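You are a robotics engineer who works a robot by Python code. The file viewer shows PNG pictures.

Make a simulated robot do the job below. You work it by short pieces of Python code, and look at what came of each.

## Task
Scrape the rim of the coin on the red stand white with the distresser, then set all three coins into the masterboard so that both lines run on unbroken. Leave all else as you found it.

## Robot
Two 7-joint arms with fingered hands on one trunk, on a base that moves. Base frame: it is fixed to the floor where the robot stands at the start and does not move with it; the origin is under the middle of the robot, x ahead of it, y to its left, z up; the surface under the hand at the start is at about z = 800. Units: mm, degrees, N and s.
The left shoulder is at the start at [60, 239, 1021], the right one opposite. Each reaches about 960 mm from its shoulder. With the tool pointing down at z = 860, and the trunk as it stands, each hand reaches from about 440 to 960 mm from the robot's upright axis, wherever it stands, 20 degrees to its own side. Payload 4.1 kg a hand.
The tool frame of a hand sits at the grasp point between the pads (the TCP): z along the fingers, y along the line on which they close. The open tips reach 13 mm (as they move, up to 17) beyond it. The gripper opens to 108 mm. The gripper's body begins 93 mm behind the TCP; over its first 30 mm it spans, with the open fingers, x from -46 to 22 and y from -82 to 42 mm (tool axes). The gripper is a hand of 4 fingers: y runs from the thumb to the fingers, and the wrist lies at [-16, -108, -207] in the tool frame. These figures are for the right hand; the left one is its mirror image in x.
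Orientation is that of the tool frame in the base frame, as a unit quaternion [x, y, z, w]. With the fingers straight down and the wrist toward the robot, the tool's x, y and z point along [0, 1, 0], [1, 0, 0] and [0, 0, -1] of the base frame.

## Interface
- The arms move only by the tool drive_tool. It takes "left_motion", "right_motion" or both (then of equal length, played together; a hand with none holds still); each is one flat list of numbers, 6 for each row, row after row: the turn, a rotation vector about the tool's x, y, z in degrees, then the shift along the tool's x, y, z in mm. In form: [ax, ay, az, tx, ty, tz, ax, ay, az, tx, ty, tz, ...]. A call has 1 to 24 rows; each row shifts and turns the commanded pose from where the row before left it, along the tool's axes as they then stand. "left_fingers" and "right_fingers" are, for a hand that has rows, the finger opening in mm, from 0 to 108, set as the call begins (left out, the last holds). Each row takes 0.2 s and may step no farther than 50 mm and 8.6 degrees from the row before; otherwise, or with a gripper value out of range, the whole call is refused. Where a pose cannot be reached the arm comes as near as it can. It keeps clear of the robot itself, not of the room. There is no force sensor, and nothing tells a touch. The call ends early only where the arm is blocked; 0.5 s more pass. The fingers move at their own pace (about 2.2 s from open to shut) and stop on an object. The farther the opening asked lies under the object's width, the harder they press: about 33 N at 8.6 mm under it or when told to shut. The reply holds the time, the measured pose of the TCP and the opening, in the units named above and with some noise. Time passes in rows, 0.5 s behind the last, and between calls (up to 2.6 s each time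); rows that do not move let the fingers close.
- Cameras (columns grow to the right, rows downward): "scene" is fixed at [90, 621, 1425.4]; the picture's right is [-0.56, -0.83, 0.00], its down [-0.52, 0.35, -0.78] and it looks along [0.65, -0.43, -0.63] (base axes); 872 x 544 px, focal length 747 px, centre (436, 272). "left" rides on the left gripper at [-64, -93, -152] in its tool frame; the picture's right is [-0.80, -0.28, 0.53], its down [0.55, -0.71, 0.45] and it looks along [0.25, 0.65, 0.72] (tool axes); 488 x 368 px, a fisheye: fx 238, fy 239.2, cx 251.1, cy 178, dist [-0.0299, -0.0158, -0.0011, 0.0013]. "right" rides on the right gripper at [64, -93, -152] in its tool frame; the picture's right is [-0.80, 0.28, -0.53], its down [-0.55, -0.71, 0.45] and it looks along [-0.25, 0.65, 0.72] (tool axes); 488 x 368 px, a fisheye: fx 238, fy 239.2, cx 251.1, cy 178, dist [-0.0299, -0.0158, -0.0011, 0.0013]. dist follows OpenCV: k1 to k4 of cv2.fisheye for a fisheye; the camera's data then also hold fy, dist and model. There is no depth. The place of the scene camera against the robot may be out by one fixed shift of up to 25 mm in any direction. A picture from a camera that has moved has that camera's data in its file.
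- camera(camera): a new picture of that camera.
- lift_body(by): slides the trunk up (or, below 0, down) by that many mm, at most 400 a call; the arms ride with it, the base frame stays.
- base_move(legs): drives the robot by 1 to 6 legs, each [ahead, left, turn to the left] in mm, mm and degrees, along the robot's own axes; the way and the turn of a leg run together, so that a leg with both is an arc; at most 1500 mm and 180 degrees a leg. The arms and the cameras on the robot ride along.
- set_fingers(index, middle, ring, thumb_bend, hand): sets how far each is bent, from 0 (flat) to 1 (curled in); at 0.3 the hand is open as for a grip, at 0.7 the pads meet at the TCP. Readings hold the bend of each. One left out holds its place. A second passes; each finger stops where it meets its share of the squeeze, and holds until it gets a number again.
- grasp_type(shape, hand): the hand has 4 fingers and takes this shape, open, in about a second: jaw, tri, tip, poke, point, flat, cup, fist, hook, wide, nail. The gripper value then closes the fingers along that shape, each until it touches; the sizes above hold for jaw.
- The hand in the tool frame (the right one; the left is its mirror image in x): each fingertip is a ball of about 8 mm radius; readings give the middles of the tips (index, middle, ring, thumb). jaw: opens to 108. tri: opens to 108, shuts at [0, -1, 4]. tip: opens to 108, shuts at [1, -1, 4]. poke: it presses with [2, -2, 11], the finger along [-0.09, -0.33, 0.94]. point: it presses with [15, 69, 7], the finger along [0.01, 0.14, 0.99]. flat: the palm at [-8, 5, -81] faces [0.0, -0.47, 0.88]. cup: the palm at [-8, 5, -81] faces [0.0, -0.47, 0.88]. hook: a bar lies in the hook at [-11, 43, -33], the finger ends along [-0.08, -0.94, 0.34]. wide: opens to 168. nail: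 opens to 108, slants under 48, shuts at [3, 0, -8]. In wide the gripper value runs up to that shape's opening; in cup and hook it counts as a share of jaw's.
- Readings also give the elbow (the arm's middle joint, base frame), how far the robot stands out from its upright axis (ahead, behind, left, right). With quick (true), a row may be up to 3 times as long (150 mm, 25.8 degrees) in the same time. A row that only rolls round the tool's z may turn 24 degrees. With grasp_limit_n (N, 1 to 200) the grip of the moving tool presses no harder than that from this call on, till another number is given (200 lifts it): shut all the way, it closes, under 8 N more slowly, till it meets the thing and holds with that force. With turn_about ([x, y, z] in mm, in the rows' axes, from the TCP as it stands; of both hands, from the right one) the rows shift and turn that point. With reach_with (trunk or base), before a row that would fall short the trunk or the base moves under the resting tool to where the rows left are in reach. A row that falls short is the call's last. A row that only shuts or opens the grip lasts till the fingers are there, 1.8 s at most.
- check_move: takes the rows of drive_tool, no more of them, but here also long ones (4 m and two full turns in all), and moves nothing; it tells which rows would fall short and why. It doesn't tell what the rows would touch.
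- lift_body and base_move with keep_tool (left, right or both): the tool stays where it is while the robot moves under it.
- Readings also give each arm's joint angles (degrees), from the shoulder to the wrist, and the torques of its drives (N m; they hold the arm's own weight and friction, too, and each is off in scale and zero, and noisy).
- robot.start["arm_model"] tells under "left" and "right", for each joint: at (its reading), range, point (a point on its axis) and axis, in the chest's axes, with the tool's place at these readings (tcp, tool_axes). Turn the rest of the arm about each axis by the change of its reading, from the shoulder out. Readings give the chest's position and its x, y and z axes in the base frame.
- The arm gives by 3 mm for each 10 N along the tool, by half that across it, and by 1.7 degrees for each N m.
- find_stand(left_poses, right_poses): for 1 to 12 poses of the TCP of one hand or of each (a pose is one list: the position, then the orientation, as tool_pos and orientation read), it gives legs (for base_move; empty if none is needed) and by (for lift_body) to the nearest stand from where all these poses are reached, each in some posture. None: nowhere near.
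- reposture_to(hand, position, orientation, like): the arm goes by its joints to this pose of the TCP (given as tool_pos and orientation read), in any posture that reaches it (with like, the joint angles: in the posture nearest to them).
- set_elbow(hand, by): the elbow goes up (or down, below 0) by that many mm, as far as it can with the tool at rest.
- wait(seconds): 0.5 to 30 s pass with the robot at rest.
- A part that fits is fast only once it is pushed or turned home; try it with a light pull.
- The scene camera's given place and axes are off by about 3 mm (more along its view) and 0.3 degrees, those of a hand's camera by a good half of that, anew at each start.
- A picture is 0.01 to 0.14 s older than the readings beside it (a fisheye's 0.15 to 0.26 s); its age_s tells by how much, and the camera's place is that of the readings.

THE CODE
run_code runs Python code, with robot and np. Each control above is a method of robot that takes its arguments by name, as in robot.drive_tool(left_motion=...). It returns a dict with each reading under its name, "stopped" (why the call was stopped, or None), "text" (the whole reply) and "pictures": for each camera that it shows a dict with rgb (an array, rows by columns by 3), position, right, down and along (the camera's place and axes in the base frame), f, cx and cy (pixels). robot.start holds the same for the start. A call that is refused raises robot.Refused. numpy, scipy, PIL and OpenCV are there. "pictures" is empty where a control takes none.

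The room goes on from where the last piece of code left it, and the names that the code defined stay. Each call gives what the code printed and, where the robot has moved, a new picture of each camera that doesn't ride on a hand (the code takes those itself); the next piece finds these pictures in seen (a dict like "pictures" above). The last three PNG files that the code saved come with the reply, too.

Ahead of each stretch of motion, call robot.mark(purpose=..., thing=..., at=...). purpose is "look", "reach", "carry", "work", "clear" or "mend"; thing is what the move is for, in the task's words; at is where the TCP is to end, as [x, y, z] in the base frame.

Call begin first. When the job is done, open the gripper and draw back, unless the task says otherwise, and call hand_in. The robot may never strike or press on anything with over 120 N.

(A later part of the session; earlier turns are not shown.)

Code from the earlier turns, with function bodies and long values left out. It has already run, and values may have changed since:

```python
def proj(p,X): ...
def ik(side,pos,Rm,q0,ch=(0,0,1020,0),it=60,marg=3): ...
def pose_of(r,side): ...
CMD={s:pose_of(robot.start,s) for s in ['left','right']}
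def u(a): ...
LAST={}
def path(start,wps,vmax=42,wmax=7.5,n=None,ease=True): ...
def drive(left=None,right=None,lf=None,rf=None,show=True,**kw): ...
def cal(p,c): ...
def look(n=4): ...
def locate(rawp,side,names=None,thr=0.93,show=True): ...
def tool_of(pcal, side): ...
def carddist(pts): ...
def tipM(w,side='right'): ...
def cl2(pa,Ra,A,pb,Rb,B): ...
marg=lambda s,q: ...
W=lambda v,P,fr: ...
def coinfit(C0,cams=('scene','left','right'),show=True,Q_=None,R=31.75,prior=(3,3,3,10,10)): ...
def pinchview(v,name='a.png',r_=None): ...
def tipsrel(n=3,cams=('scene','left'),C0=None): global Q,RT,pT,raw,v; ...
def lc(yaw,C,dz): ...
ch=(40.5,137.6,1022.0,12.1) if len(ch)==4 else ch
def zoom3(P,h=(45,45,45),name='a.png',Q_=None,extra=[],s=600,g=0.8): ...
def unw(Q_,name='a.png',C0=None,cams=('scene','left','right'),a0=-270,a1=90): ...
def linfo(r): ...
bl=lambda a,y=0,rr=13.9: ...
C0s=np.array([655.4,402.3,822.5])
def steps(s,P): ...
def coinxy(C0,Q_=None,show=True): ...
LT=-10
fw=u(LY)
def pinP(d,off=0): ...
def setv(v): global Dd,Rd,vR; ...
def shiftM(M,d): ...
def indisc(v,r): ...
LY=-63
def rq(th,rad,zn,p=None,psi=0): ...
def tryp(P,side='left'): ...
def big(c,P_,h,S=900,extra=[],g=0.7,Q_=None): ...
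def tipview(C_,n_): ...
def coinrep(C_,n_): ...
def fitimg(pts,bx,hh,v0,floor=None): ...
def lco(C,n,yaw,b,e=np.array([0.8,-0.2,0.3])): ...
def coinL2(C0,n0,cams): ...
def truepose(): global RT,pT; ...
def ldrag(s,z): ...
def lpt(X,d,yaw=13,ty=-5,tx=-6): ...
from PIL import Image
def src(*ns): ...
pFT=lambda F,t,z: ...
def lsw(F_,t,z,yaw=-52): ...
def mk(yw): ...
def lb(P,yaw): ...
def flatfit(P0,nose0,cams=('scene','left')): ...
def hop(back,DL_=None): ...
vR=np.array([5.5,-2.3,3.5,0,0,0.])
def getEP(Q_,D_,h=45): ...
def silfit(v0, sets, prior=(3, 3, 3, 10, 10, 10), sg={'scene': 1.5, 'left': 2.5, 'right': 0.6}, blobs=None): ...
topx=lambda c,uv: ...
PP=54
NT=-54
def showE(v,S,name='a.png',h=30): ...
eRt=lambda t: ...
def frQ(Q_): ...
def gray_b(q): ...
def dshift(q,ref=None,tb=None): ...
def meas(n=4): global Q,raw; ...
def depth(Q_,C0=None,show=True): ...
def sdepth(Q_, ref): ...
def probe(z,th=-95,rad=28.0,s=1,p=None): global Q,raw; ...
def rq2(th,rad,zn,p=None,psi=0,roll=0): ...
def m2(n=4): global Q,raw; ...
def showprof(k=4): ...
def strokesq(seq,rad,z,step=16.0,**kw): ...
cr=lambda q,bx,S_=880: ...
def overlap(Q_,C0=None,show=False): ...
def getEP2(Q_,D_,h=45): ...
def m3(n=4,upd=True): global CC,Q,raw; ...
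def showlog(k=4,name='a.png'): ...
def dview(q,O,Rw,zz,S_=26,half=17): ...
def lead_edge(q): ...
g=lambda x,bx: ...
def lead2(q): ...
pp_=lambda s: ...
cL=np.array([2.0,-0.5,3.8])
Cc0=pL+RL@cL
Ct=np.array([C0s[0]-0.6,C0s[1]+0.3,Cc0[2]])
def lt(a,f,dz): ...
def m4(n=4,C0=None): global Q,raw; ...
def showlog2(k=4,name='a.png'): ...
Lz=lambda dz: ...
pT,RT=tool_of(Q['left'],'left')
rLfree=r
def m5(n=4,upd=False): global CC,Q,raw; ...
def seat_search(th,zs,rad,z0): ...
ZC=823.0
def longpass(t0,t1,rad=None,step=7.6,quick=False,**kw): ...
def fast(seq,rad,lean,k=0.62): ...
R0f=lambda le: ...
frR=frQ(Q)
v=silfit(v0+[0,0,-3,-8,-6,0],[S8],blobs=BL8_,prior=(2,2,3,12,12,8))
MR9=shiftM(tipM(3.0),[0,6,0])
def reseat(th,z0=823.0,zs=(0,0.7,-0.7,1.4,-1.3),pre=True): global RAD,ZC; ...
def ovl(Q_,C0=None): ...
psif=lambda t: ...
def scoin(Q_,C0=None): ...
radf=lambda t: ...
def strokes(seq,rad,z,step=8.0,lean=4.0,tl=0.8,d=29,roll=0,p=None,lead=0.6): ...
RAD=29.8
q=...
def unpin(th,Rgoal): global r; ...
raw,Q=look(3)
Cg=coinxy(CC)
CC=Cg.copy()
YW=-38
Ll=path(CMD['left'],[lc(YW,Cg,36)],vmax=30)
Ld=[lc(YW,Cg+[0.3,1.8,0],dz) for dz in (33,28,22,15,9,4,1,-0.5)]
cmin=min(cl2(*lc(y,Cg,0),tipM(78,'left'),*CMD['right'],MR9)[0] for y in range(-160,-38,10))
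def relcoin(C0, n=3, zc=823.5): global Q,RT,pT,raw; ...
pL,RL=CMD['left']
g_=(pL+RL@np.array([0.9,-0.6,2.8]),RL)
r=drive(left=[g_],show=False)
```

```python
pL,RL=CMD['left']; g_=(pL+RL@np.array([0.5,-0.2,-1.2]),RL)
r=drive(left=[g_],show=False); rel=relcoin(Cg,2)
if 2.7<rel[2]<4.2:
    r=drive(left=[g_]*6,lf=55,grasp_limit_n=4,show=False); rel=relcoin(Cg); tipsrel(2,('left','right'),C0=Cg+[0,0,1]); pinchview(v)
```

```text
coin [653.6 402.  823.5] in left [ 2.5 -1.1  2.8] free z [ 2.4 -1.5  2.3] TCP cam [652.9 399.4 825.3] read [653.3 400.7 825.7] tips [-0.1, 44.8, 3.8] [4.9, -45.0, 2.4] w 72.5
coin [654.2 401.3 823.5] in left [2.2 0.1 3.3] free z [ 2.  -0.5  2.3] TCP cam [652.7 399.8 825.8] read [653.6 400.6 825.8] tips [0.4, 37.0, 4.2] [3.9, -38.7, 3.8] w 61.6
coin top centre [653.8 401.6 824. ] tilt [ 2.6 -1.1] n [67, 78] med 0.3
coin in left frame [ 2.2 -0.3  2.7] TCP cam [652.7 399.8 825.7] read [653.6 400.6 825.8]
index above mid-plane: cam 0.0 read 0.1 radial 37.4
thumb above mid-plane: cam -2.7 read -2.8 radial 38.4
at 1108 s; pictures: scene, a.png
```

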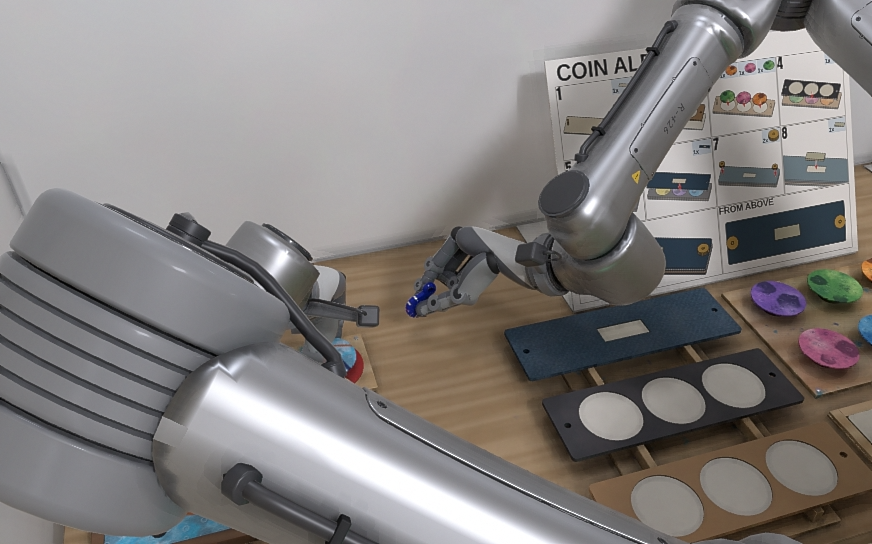

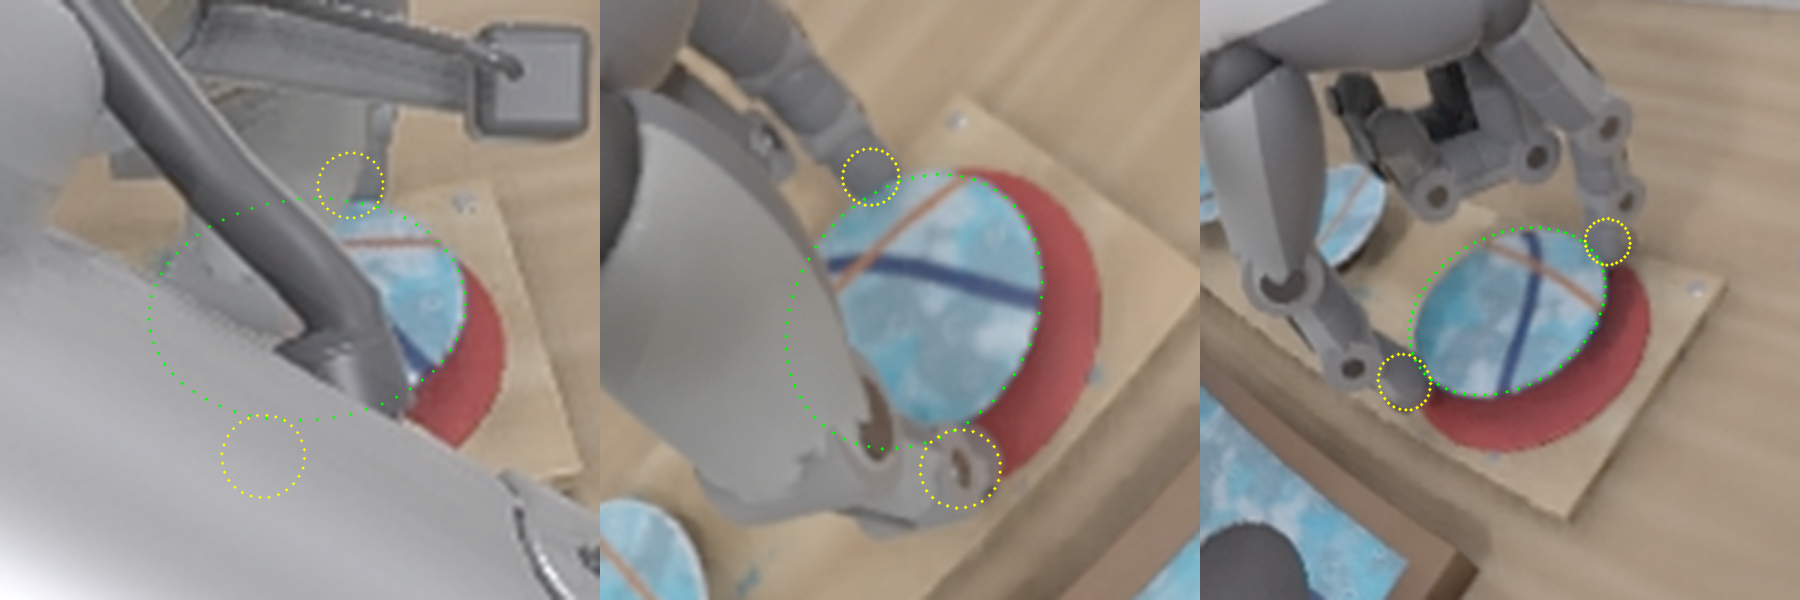

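```python
def turn(A):
    global r,Cc0,Ct,cL,RL
    pL,RL=CMD['left']; cL=np.array([2.1,-0.3,3.5]); Cc0=pL+RL@cL; Ct=np.array([C0s[0]-1.2,C0s[1]+1.0,Cc0[2]])
    n=int(np.ceil((A-13.6)/7.8)); angs=np.cumsum([2,5]+[(A-13.6)/n]*n+[4.6,2])
    Ll=[lt(0,0,1.5),lt(0,0.1,3.0)]+[lt(-a,min(1,0.1+a/35),3.5) for a in angs]; assert 'every' in tryp(Ll)
    robot.mark(purpose='work',thing='coin on the red stand, turned to bring fresh rim to the distresser',at=Ll[-1][0].round().tolist())
    r=drive(left=Ll); tipsrel(3,('left','right'),C0=np.r_[C0s[:2],826]); pinchview(v)
turn(114)
```

```text
t 1113.4 stopped None chest [40.6, 136.8, 1013.5]
left [652.5 401.5 829.4] err [-0.5 -3.6  1.9] rot [-0.2 -0.  -0.2] w 61.3 tips [[-0.9, 37.1, 5.7], [8.7, -2.9, -60.3], [27.2, -6.1, -67.7], [3.9, -38.7, 3.8]] bend [0.48, 0.98, 1.0, 0.46] 
   q [99.9, 31.5, -124.0, 43.1, -22.4, 103.0, 32.0] tau [28.54, 8.58, 6.68, -5.3, 1.57, 0.58, 0.16]
coin top centre [653.6 398.5 825.3] tilt [-0.6 -0.3] n [59, 41] med 0.18
coin in left frame [2.7 1.1 5.3] TCP cam [653.4 401.4 829.6] read [652.5 401.5 829.4]
index above mid-plane: cam 0.3 read 0.3 radial 36.2
thumb above mid-plane: cam 0.7 read 0.3 radial 39.8
at 1113 s; pictures: scene, a.png
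```

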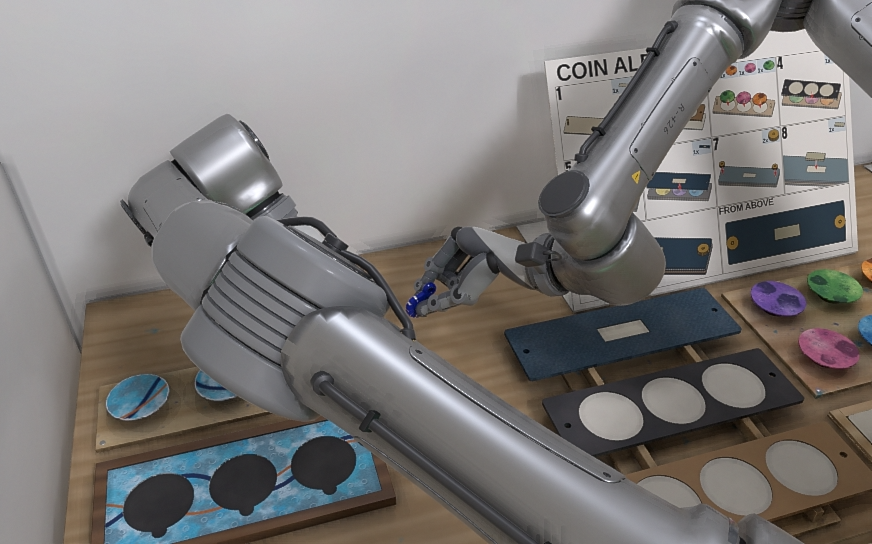

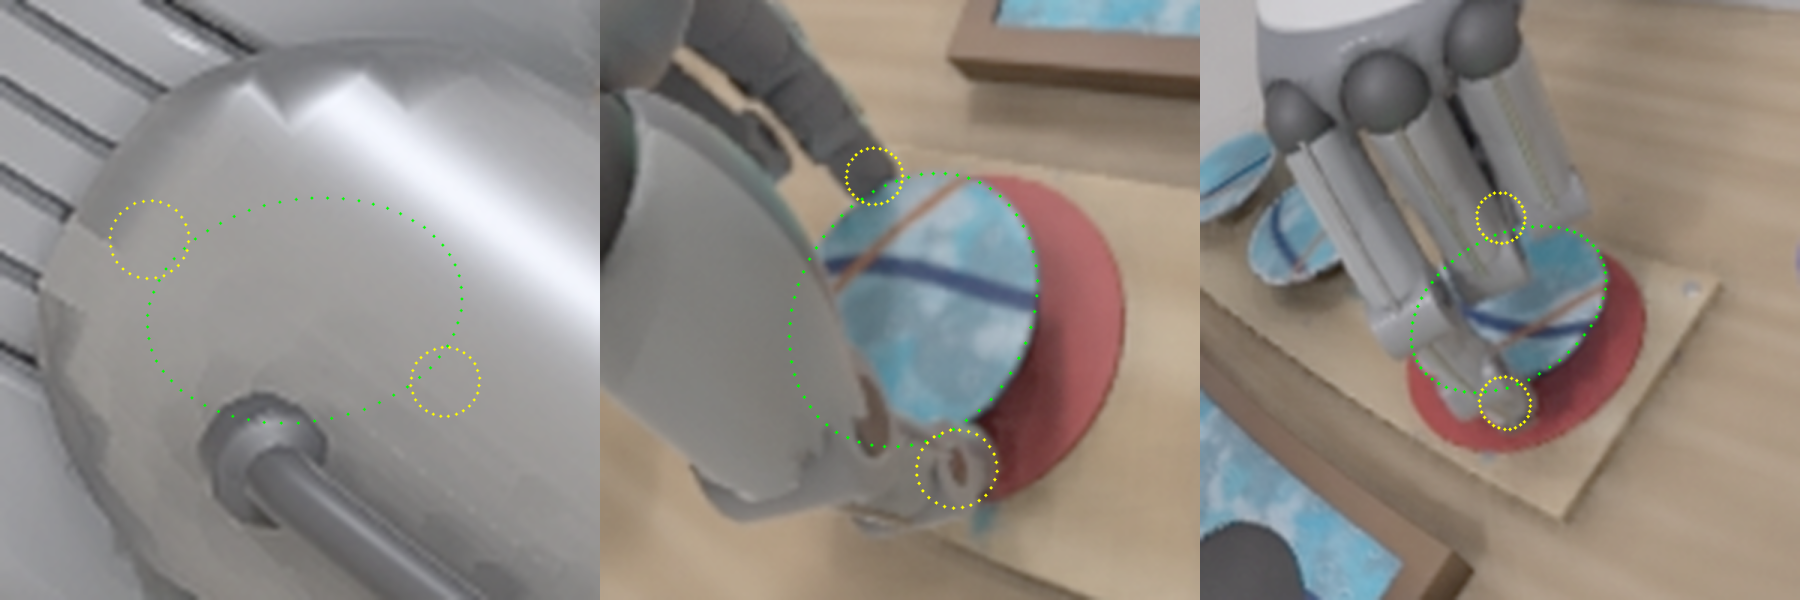

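```python
def setdown_pin(dxyz):
    global r,CC,raw,Q,frR,rLfree
    pL,RL=CMD['left']; d=np.array(dxyz,float)
    robot.mark(purpose='carry',thing='coin on the red stand',at=(pL+d).round().tolist())
    r=drive(left=[(pL+d*[0.8,0.8,0.3],RL),(pL+d,RL)],show=False); pL,RL=CMD['left']
    r=drive(left=[(pL,RL)]*3,lf=78,show=False); print(r['left_gripper_width']); assert r['left_gripper_width']>68
    CC=np.r_[C0s[:2],822.5]
    Ll=[(pL+[0,0,6],RL),(pL+[0,0,18],RL)]+path((pL+[0,0,18],RL),[lc(-145,CC,34),lc(-100,CC+[-5,20,0],42),pinP(-45)],wmax=8.0); assert 'every' in tryp(Ll)
    robot.mark(purpose='reach',thing='coin on the red stand, to hold it down',at=pinP(29)[0].round().tolist())
    r=drive(left=Ll,right=[CMD['right']]*(len(Ll)-6)+path(CMD['right'],[rq(-98,48,829)],n=6),show=False)
    r=robot.grasp_type(shape='point',hand='left'); LAST['r']=r
    r=drive(left=[pinP(d) for d in (-38,-28,-18,-10,-6)],grasp_limit_n=200,show=False); rLfree=r
    raw,Q=look(8); frR=frQ(Q); CC=coinxy(CC); print(CC,lead2(Q['right']))
setdown_pin([1.6,2.8,-2.7])
D_=W(vR,np.zeros((1,3)),frR)[0]; S9=(frR,dict(Q),getEP(Q,D_)); showE(vR,S9); zoom3(CC,(45,55,55),'b.png')
```

```text
78.0
scene [655.  401.9] {'navy': [-107.5, -27.7, -2.2, 87.1], 'orange': [-81.8, 160.4]}
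left [655.7 401.3] {'navy': [-107.9, -51.6, 101.1], 'orange': [-82.1, 160.8]}
right [654.6 402.7] {'navy': [-106.7, 17.4, 46.4, 87.1], 'orange': [-80.8, 159.5]}
[655.  401.9 822.5] 224.25
at 1124 s; pictures: scene, a.png, b.png
```

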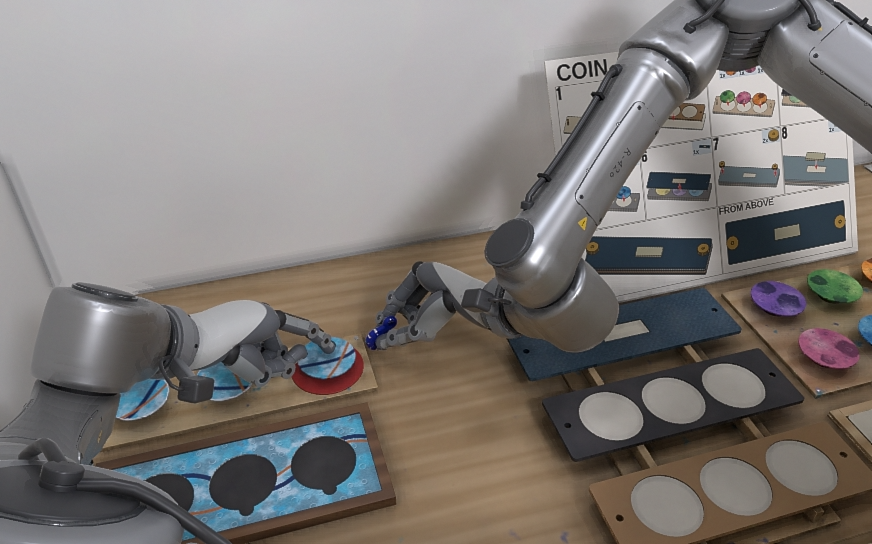

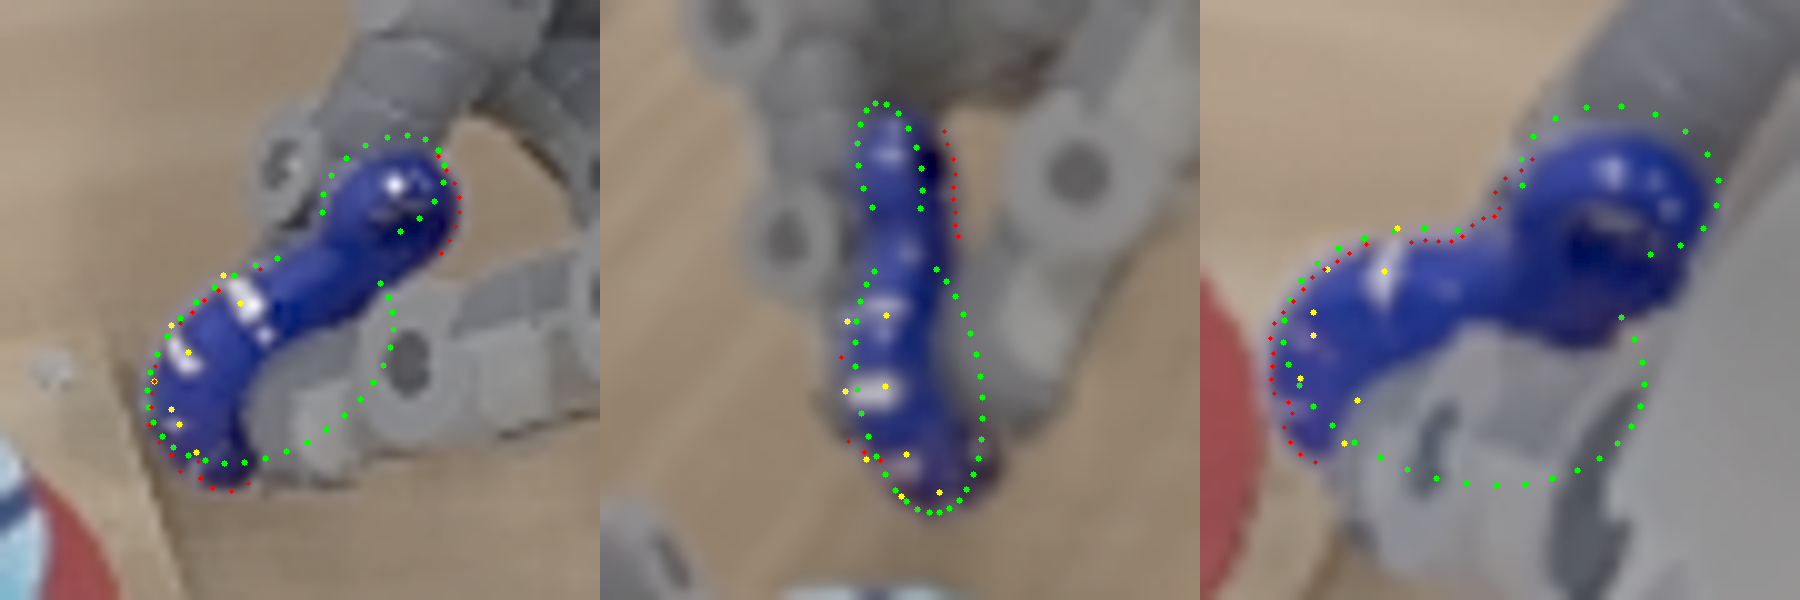

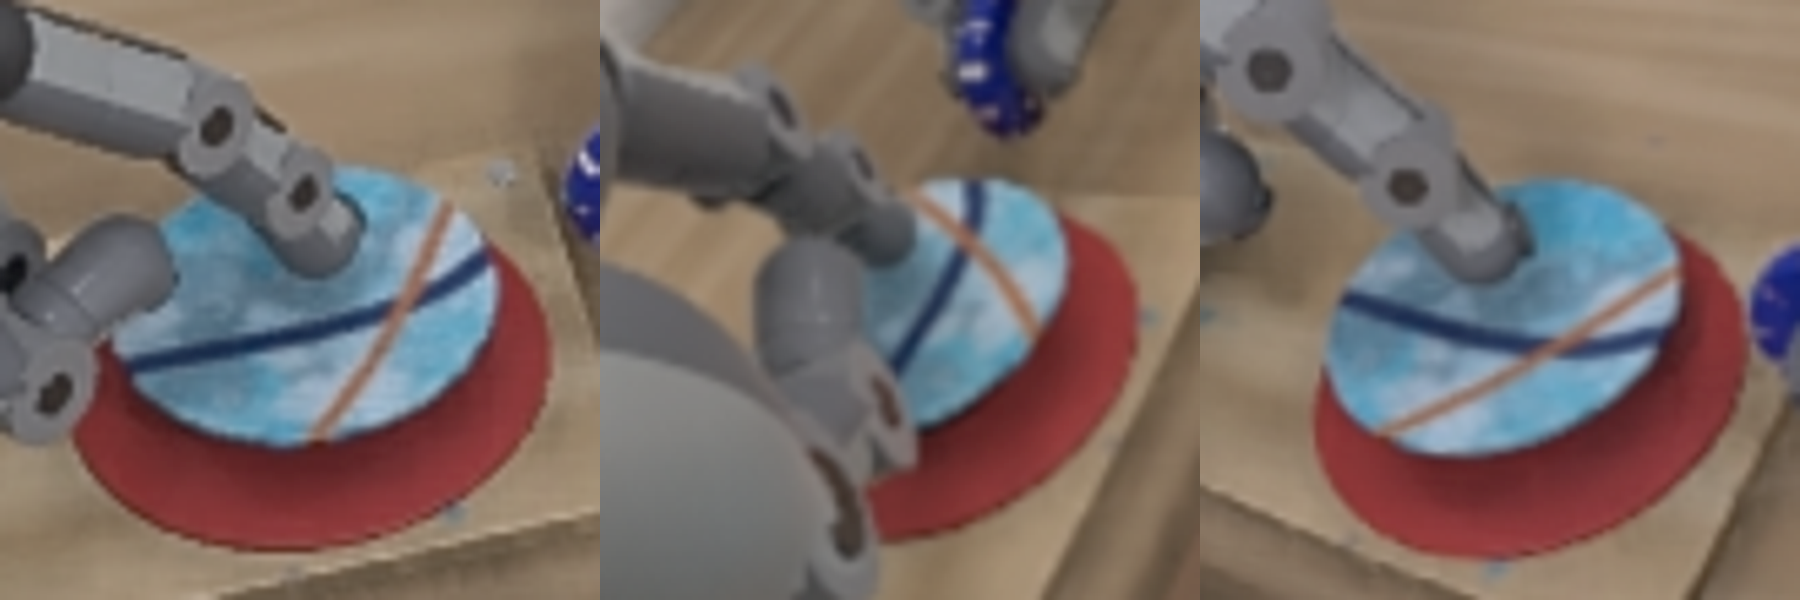

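```python
Pc=W(vR,np.array([[-8,0,0.]]),frR)[0]
org={c:proj(Q[c],Pc)[0].astype(int)-30 for c in Q}; scale={c:10 for c in Q}
obs={'scene':[(bl(-126,0,13.2),(244,299)),(bl(-90,0,13.2),(184,357))],
     'left':[(bl(-126,0,13.2),(282,308)),(bl(-90,0,13.2),(276,393)),(bl(-54,0,13.2),(300,466))],
     'right':[(bl(-126,-2.6,13.2),(188,250)),(bl(-126,2.6,13.2),(180,298))]}
BL9={(0,c):[(P_,topx(c,uv)) for P_,uv in obs[c]] for c in obs}
v=silfit(vR+[0,0,2,0,0,0],[S9],blobs=BL9,prior=(1.5,1.5,2,6,6,4)); print(indisc(v,r),r['right_fingertips']); vN9=v.copy(); setv(v); MR9=shiftM(tipM(3.0),[0,4,0])
r=drive(left=[pinP(d) for d in (-2,2,6,11,16,21,26,29)],show=False); linfo(r)
raw,Q=look(3); CC=scoin(Q,np.array([655.5,401,822.5])); print(CC)
robot.mark(purpose='work',thing='rim of the coin on the red stand',at=rq(-122,30,823.3)[0].round().tolist())
r=drive(right=path(CMD['right'],[rq(-112,42,825.5),rq(-122,35,823.5,psi=psif(-122))],vmax=6,wmax=6),show=False)
ov=m5(4,upd=True); R0_=35.0-(2.3-ov); RAD=R0_-1.2; print('zero-force radius',round(R0_,1))
if ov<0:
    z=seat_search(-122,[823.5,822.8,824.2,822.2],RAD+0.2,823.5); print(z); ZC=z or ZC
showlog(3)
```

```text
[  4.6  -2.8  -4.1  -2.  -12.    5.1  -0.    0.1  -1.    0.1  -0.    0. ] sd [0.9 0.6 0.8 1.5 0.8 0.8] rms 0.89 [((0, 'scene'), 26), ((0, 'left'), 13), ((0, 'right'), 33)]
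[[-1.   3.3 -7.8]
 [-2.6  0.8  9. ]] [[-0.2, 12.1, 5.0], [-8.8, -1.8, -63.0], [-26.7, -5.4, -71.6], [2.0, -4.1, 0.2]]
   ball [655.9 397.5 829.4] F [  1.7  -3.8 -23.6] bend 0.22 tcp [635.2 468.4 804.3]
[656.6 400.  822.5]
ovl (np.float64(-3.4), -120, array([656.3, 401. , 824. ])) scene coin [656.6 400.4] {'navy': [-107.4, 40.6, 87.3], 'orange': [-81.5, 160.3]} lead 215.82 wrist [-0.51, 0.87, 0.02] card 208
zero-force radius 29.3
z 823.5 ovl (np.float64(-0.28), -119, array([656. , 399.8, 824.4])) scene coin [656.8 400.5] {'navy': [-109.4, 39.9, 86.9], 'orange': [-82.3, 159.8]} lead 213.18 wrist [-1.68, -0.97, 0.1] card 209
z 822.8 ovl (np.float64(-0.8), -119, array([655.6, 400.8, 825.5])) scene coin [656.8 400.6] {'navy': [-108.5, 40.0, 87.1], 'orange': [-82.3, 160.2]} lead 213.53 wrist [-1.54, -0.93, 0.04] card 209
z 824.2 ovl (np.float64(-0.28), -118, array([655.6, 401.1, 825.2])) scene coin [656.7 400.7] {'navy': [-109.0, 40.4, 86.0], 'orange': [-82.3, 159.0]} lead 213.32 wrist [-1.59, -0.82, 0.17] card 209
z 822.2 ovl (np.float64(-0.65), -118, array([655.7, 403. , 825.1])) scene coin [657.4 402.8] {'navy': [-109.4, 37.6, 85.9], 'orange': [-83.0, 158.9]} lead 213.47 wrist [-0.69, -0.09, 0.08] card 209
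None
at 1134 s; pictures: scene, a.png
```

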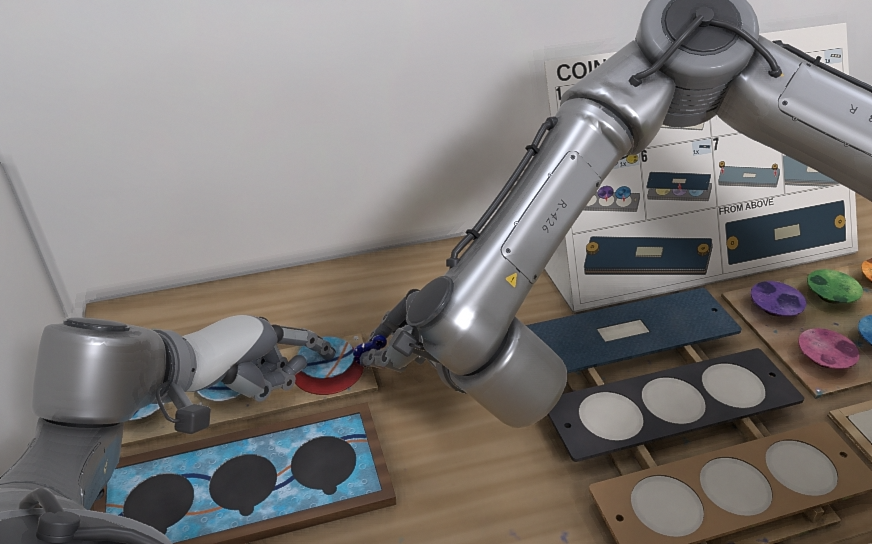

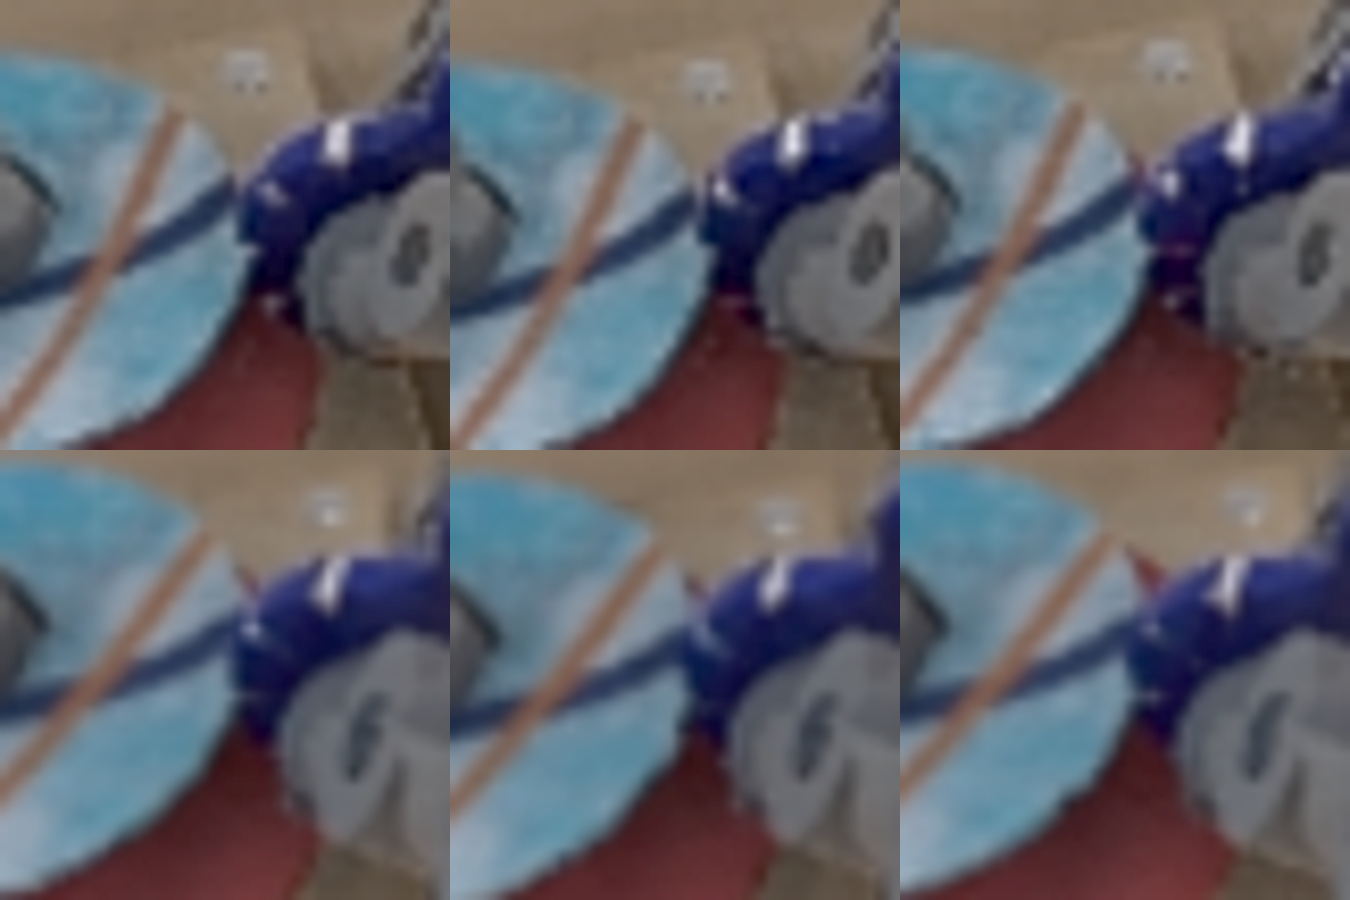

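```python
print(CC,RAD,ZC,NT,PP,vR,CMD['right'][0],LY,LT)
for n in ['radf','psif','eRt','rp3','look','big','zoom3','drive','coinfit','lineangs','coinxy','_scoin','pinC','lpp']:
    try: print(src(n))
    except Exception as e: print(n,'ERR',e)
raw,Q=look(8)
N_=W(vR,bl(-54,0,15)[None],frQ(Q))[0]
Image.fromarray(np.hstack([big(c,N_,45,600,Q_=Q)[0] for c in ('scene','right','left')])).save('a.png')
unw(Q,'b.png')
```

```text
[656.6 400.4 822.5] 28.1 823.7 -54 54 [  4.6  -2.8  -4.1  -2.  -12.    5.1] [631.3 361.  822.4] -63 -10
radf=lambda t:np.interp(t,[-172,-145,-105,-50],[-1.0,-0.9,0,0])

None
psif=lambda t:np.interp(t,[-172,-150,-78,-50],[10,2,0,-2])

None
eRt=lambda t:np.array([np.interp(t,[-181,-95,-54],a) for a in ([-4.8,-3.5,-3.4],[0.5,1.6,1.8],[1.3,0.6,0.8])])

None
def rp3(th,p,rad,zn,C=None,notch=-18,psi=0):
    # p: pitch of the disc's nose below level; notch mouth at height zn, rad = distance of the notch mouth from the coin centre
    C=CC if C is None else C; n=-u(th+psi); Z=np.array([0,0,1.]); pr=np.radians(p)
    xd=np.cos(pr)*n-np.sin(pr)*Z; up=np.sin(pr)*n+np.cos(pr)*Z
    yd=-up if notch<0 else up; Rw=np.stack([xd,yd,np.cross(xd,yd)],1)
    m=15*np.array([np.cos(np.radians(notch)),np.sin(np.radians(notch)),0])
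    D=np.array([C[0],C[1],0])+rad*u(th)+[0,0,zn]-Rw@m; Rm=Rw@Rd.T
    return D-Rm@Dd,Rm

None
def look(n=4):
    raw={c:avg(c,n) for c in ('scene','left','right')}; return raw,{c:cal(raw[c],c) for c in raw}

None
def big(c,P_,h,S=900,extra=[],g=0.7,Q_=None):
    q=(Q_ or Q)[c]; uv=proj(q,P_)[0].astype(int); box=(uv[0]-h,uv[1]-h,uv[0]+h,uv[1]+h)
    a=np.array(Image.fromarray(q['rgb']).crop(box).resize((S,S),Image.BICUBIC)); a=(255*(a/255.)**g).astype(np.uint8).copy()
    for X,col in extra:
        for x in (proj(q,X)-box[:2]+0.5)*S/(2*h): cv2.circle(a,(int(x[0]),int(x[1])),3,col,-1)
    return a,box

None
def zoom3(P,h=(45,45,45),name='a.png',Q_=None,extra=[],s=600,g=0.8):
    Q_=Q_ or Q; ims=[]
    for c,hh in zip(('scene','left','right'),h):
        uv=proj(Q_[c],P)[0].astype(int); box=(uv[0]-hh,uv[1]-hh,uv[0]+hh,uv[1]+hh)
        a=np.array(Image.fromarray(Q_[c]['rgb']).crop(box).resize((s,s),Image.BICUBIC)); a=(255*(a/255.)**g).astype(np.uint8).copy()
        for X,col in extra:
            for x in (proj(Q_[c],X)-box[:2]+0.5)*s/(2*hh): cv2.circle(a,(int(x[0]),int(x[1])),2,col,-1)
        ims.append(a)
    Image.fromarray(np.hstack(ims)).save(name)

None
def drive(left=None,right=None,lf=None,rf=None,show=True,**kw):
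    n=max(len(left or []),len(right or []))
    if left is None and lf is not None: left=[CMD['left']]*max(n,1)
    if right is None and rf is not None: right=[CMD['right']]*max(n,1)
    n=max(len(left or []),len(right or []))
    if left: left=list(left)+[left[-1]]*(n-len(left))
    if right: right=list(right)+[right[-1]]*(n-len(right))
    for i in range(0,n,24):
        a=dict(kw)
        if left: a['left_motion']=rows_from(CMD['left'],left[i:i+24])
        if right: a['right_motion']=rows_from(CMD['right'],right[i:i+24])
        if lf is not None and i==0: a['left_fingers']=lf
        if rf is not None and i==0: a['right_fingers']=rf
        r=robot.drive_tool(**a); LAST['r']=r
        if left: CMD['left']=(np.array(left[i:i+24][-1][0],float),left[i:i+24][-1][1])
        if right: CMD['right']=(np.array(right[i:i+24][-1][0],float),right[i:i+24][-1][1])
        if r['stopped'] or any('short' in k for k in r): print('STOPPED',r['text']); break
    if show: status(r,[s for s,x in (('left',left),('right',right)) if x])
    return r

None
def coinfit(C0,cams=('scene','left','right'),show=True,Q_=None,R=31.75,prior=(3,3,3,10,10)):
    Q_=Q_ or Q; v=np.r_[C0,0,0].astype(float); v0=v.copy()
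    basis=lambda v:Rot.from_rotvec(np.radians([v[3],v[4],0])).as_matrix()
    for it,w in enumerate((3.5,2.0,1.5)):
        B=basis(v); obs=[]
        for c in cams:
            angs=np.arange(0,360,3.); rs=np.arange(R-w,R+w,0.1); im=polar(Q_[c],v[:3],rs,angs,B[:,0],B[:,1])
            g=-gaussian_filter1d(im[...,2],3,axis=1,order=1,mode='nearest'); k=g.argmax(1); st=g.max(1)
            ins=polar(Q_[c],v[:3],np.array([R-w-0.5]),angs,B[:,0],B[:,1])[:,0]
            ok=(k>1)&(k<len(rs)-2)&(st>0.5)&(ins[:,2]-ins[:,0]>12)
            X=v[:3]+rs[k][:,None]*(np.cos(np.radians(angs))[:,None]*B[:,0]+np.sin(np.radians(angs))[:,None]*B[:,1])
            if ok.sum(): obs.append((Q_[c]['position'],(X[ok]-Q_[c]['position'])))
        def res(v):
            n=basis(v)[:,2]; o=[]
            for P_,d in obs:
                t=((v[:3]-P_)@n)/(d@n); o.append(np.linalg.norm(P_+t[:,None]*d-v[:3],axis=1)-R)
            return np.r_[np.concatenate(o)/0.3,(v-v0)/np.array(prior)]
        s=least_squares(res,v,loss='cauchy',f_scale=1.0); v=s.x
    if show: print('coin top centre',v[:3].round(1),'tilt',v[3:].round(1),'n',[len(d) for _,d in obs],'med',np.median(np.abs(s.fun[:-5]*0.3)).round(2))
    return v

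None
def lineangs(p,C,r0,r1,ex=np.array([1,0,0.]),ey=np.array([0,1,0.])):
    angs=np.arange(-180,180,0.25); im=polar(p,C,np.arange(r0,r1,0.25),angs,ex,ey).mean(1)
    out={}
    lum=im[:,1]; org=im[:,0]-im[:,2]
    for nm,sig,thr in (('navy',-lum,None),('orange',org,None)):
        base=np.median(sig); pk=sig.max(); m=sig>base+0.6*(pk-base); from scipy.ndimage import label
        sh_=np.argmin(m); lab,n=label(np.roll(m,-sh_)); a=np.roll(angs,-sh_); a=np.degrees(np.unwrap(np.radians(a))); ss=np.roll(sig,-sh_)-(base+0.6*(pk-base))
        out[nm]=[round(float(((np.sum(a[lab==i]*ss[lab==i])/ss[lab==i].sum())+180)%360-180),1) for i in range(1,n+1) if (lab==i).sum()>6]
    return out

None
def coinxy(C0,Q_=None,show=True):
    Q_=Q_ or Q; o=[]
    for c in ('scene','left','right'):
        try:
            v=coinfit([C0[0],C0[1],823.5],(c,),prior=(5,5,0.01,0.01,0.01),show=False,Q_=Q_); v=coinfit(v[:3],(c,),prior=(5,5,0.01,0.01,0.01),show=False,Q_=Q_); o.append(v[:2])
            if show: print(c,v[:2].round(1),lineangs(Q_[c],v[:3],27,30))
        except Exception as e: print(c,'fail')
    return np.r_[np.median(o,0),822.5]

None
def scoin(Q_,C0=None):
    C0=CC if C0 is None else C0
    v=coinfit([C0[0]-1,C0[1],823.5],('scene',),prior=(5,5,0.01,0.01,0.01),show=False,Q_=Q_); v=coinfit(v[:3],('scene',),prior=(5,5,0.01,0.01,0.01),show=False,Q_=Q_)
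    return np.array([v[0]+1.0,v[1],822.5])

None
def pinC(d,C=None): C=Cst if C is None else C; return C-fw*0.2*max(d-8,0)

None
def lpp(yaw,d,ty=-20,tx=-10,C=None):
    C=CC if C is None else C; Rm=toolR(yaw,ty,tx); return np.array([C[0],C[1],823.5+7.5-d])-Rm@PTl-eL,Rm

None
at 1134 s; pictures: a.png, b.png
```

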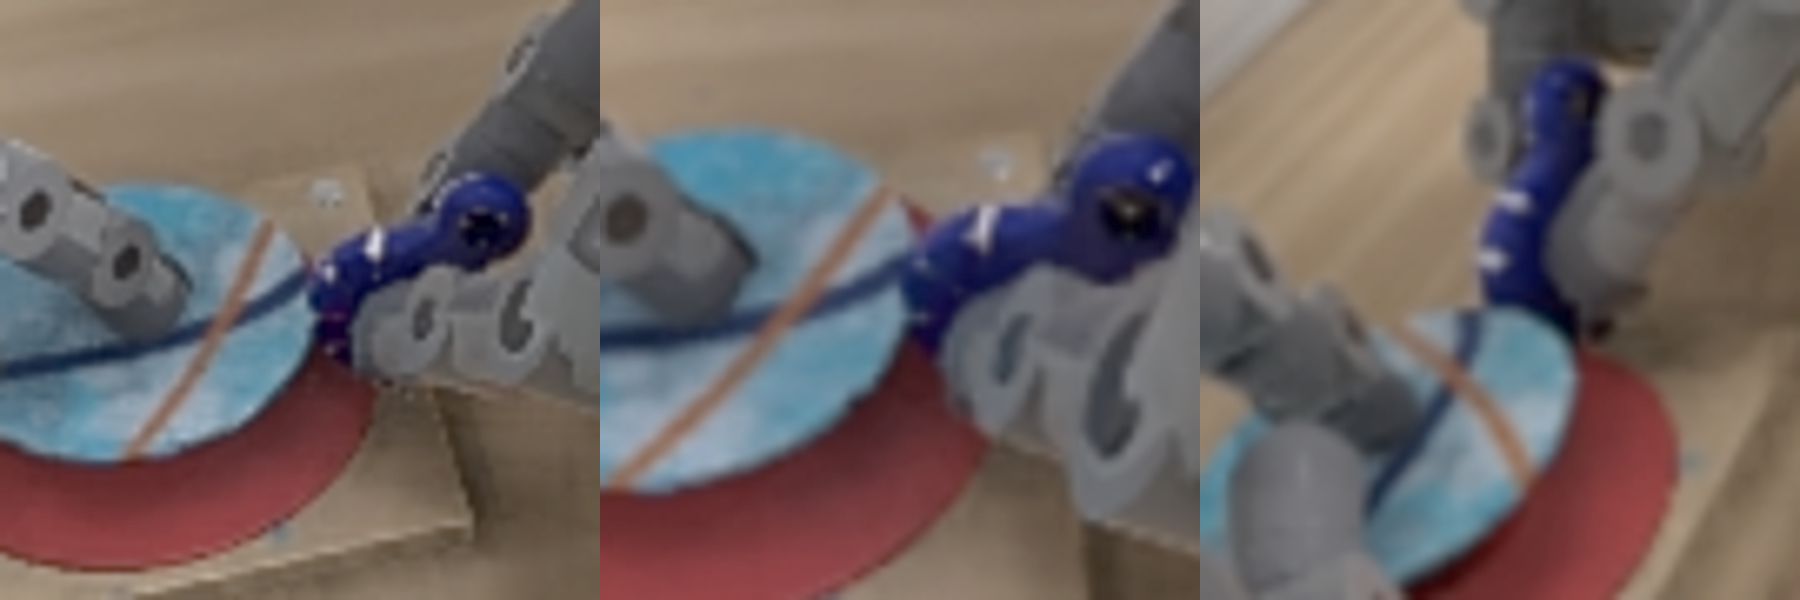

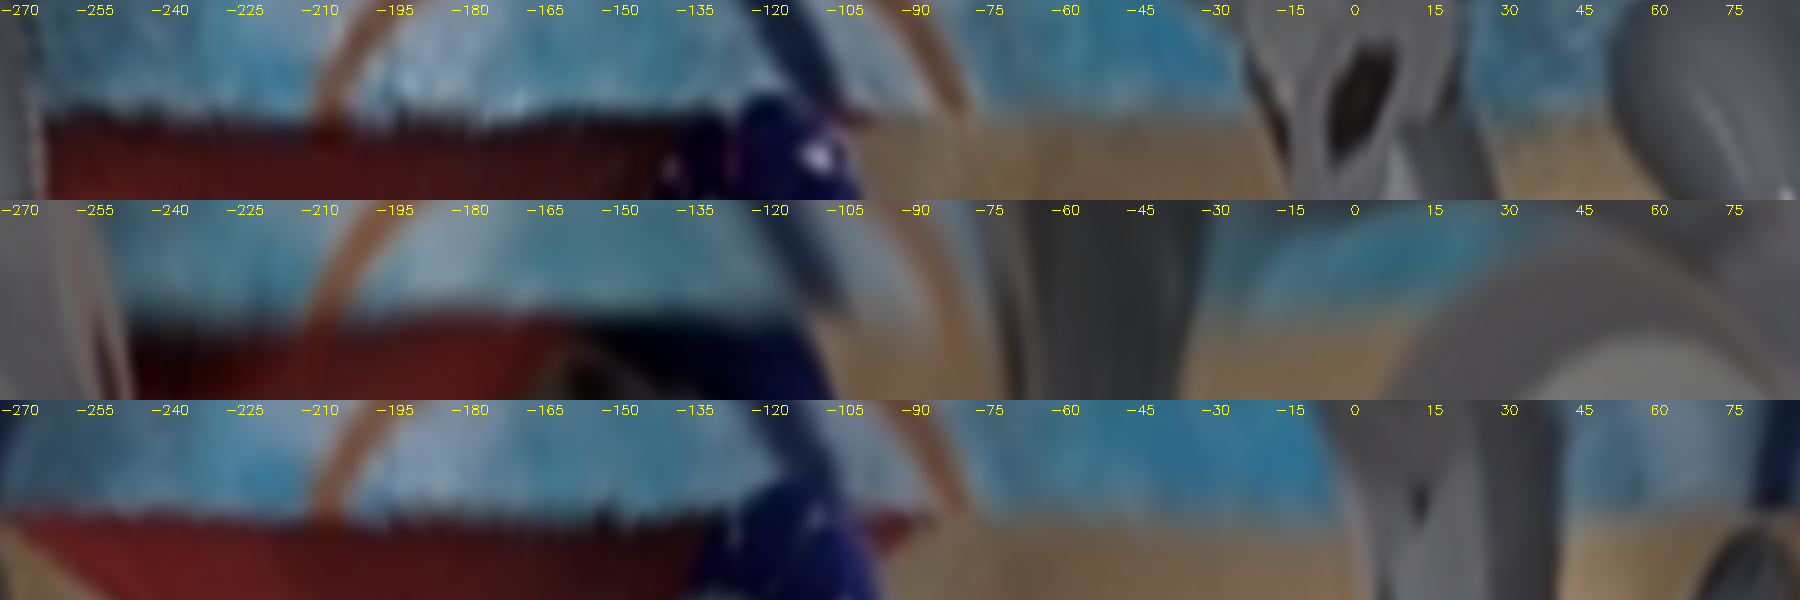

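```python
S0=robot.start['pictures']['scene']
P_=np.r_[C0s[:2],815]
a0=big('scene',P_,75,900,Q_={'scene':cal(S0,'scene')})[0] if True else None
a1=big('scene',P_,75,900,Q_=Q)[0]
Image.fromarray(np.hstack([a0,a1])).save('a.png')
Image.fromarray(Q['scene']['rgb']).resize((1744,1088),Image.BICUBIC).save('b.png')
```

```text
at 1134 s; pictures: a.png, b.png
```

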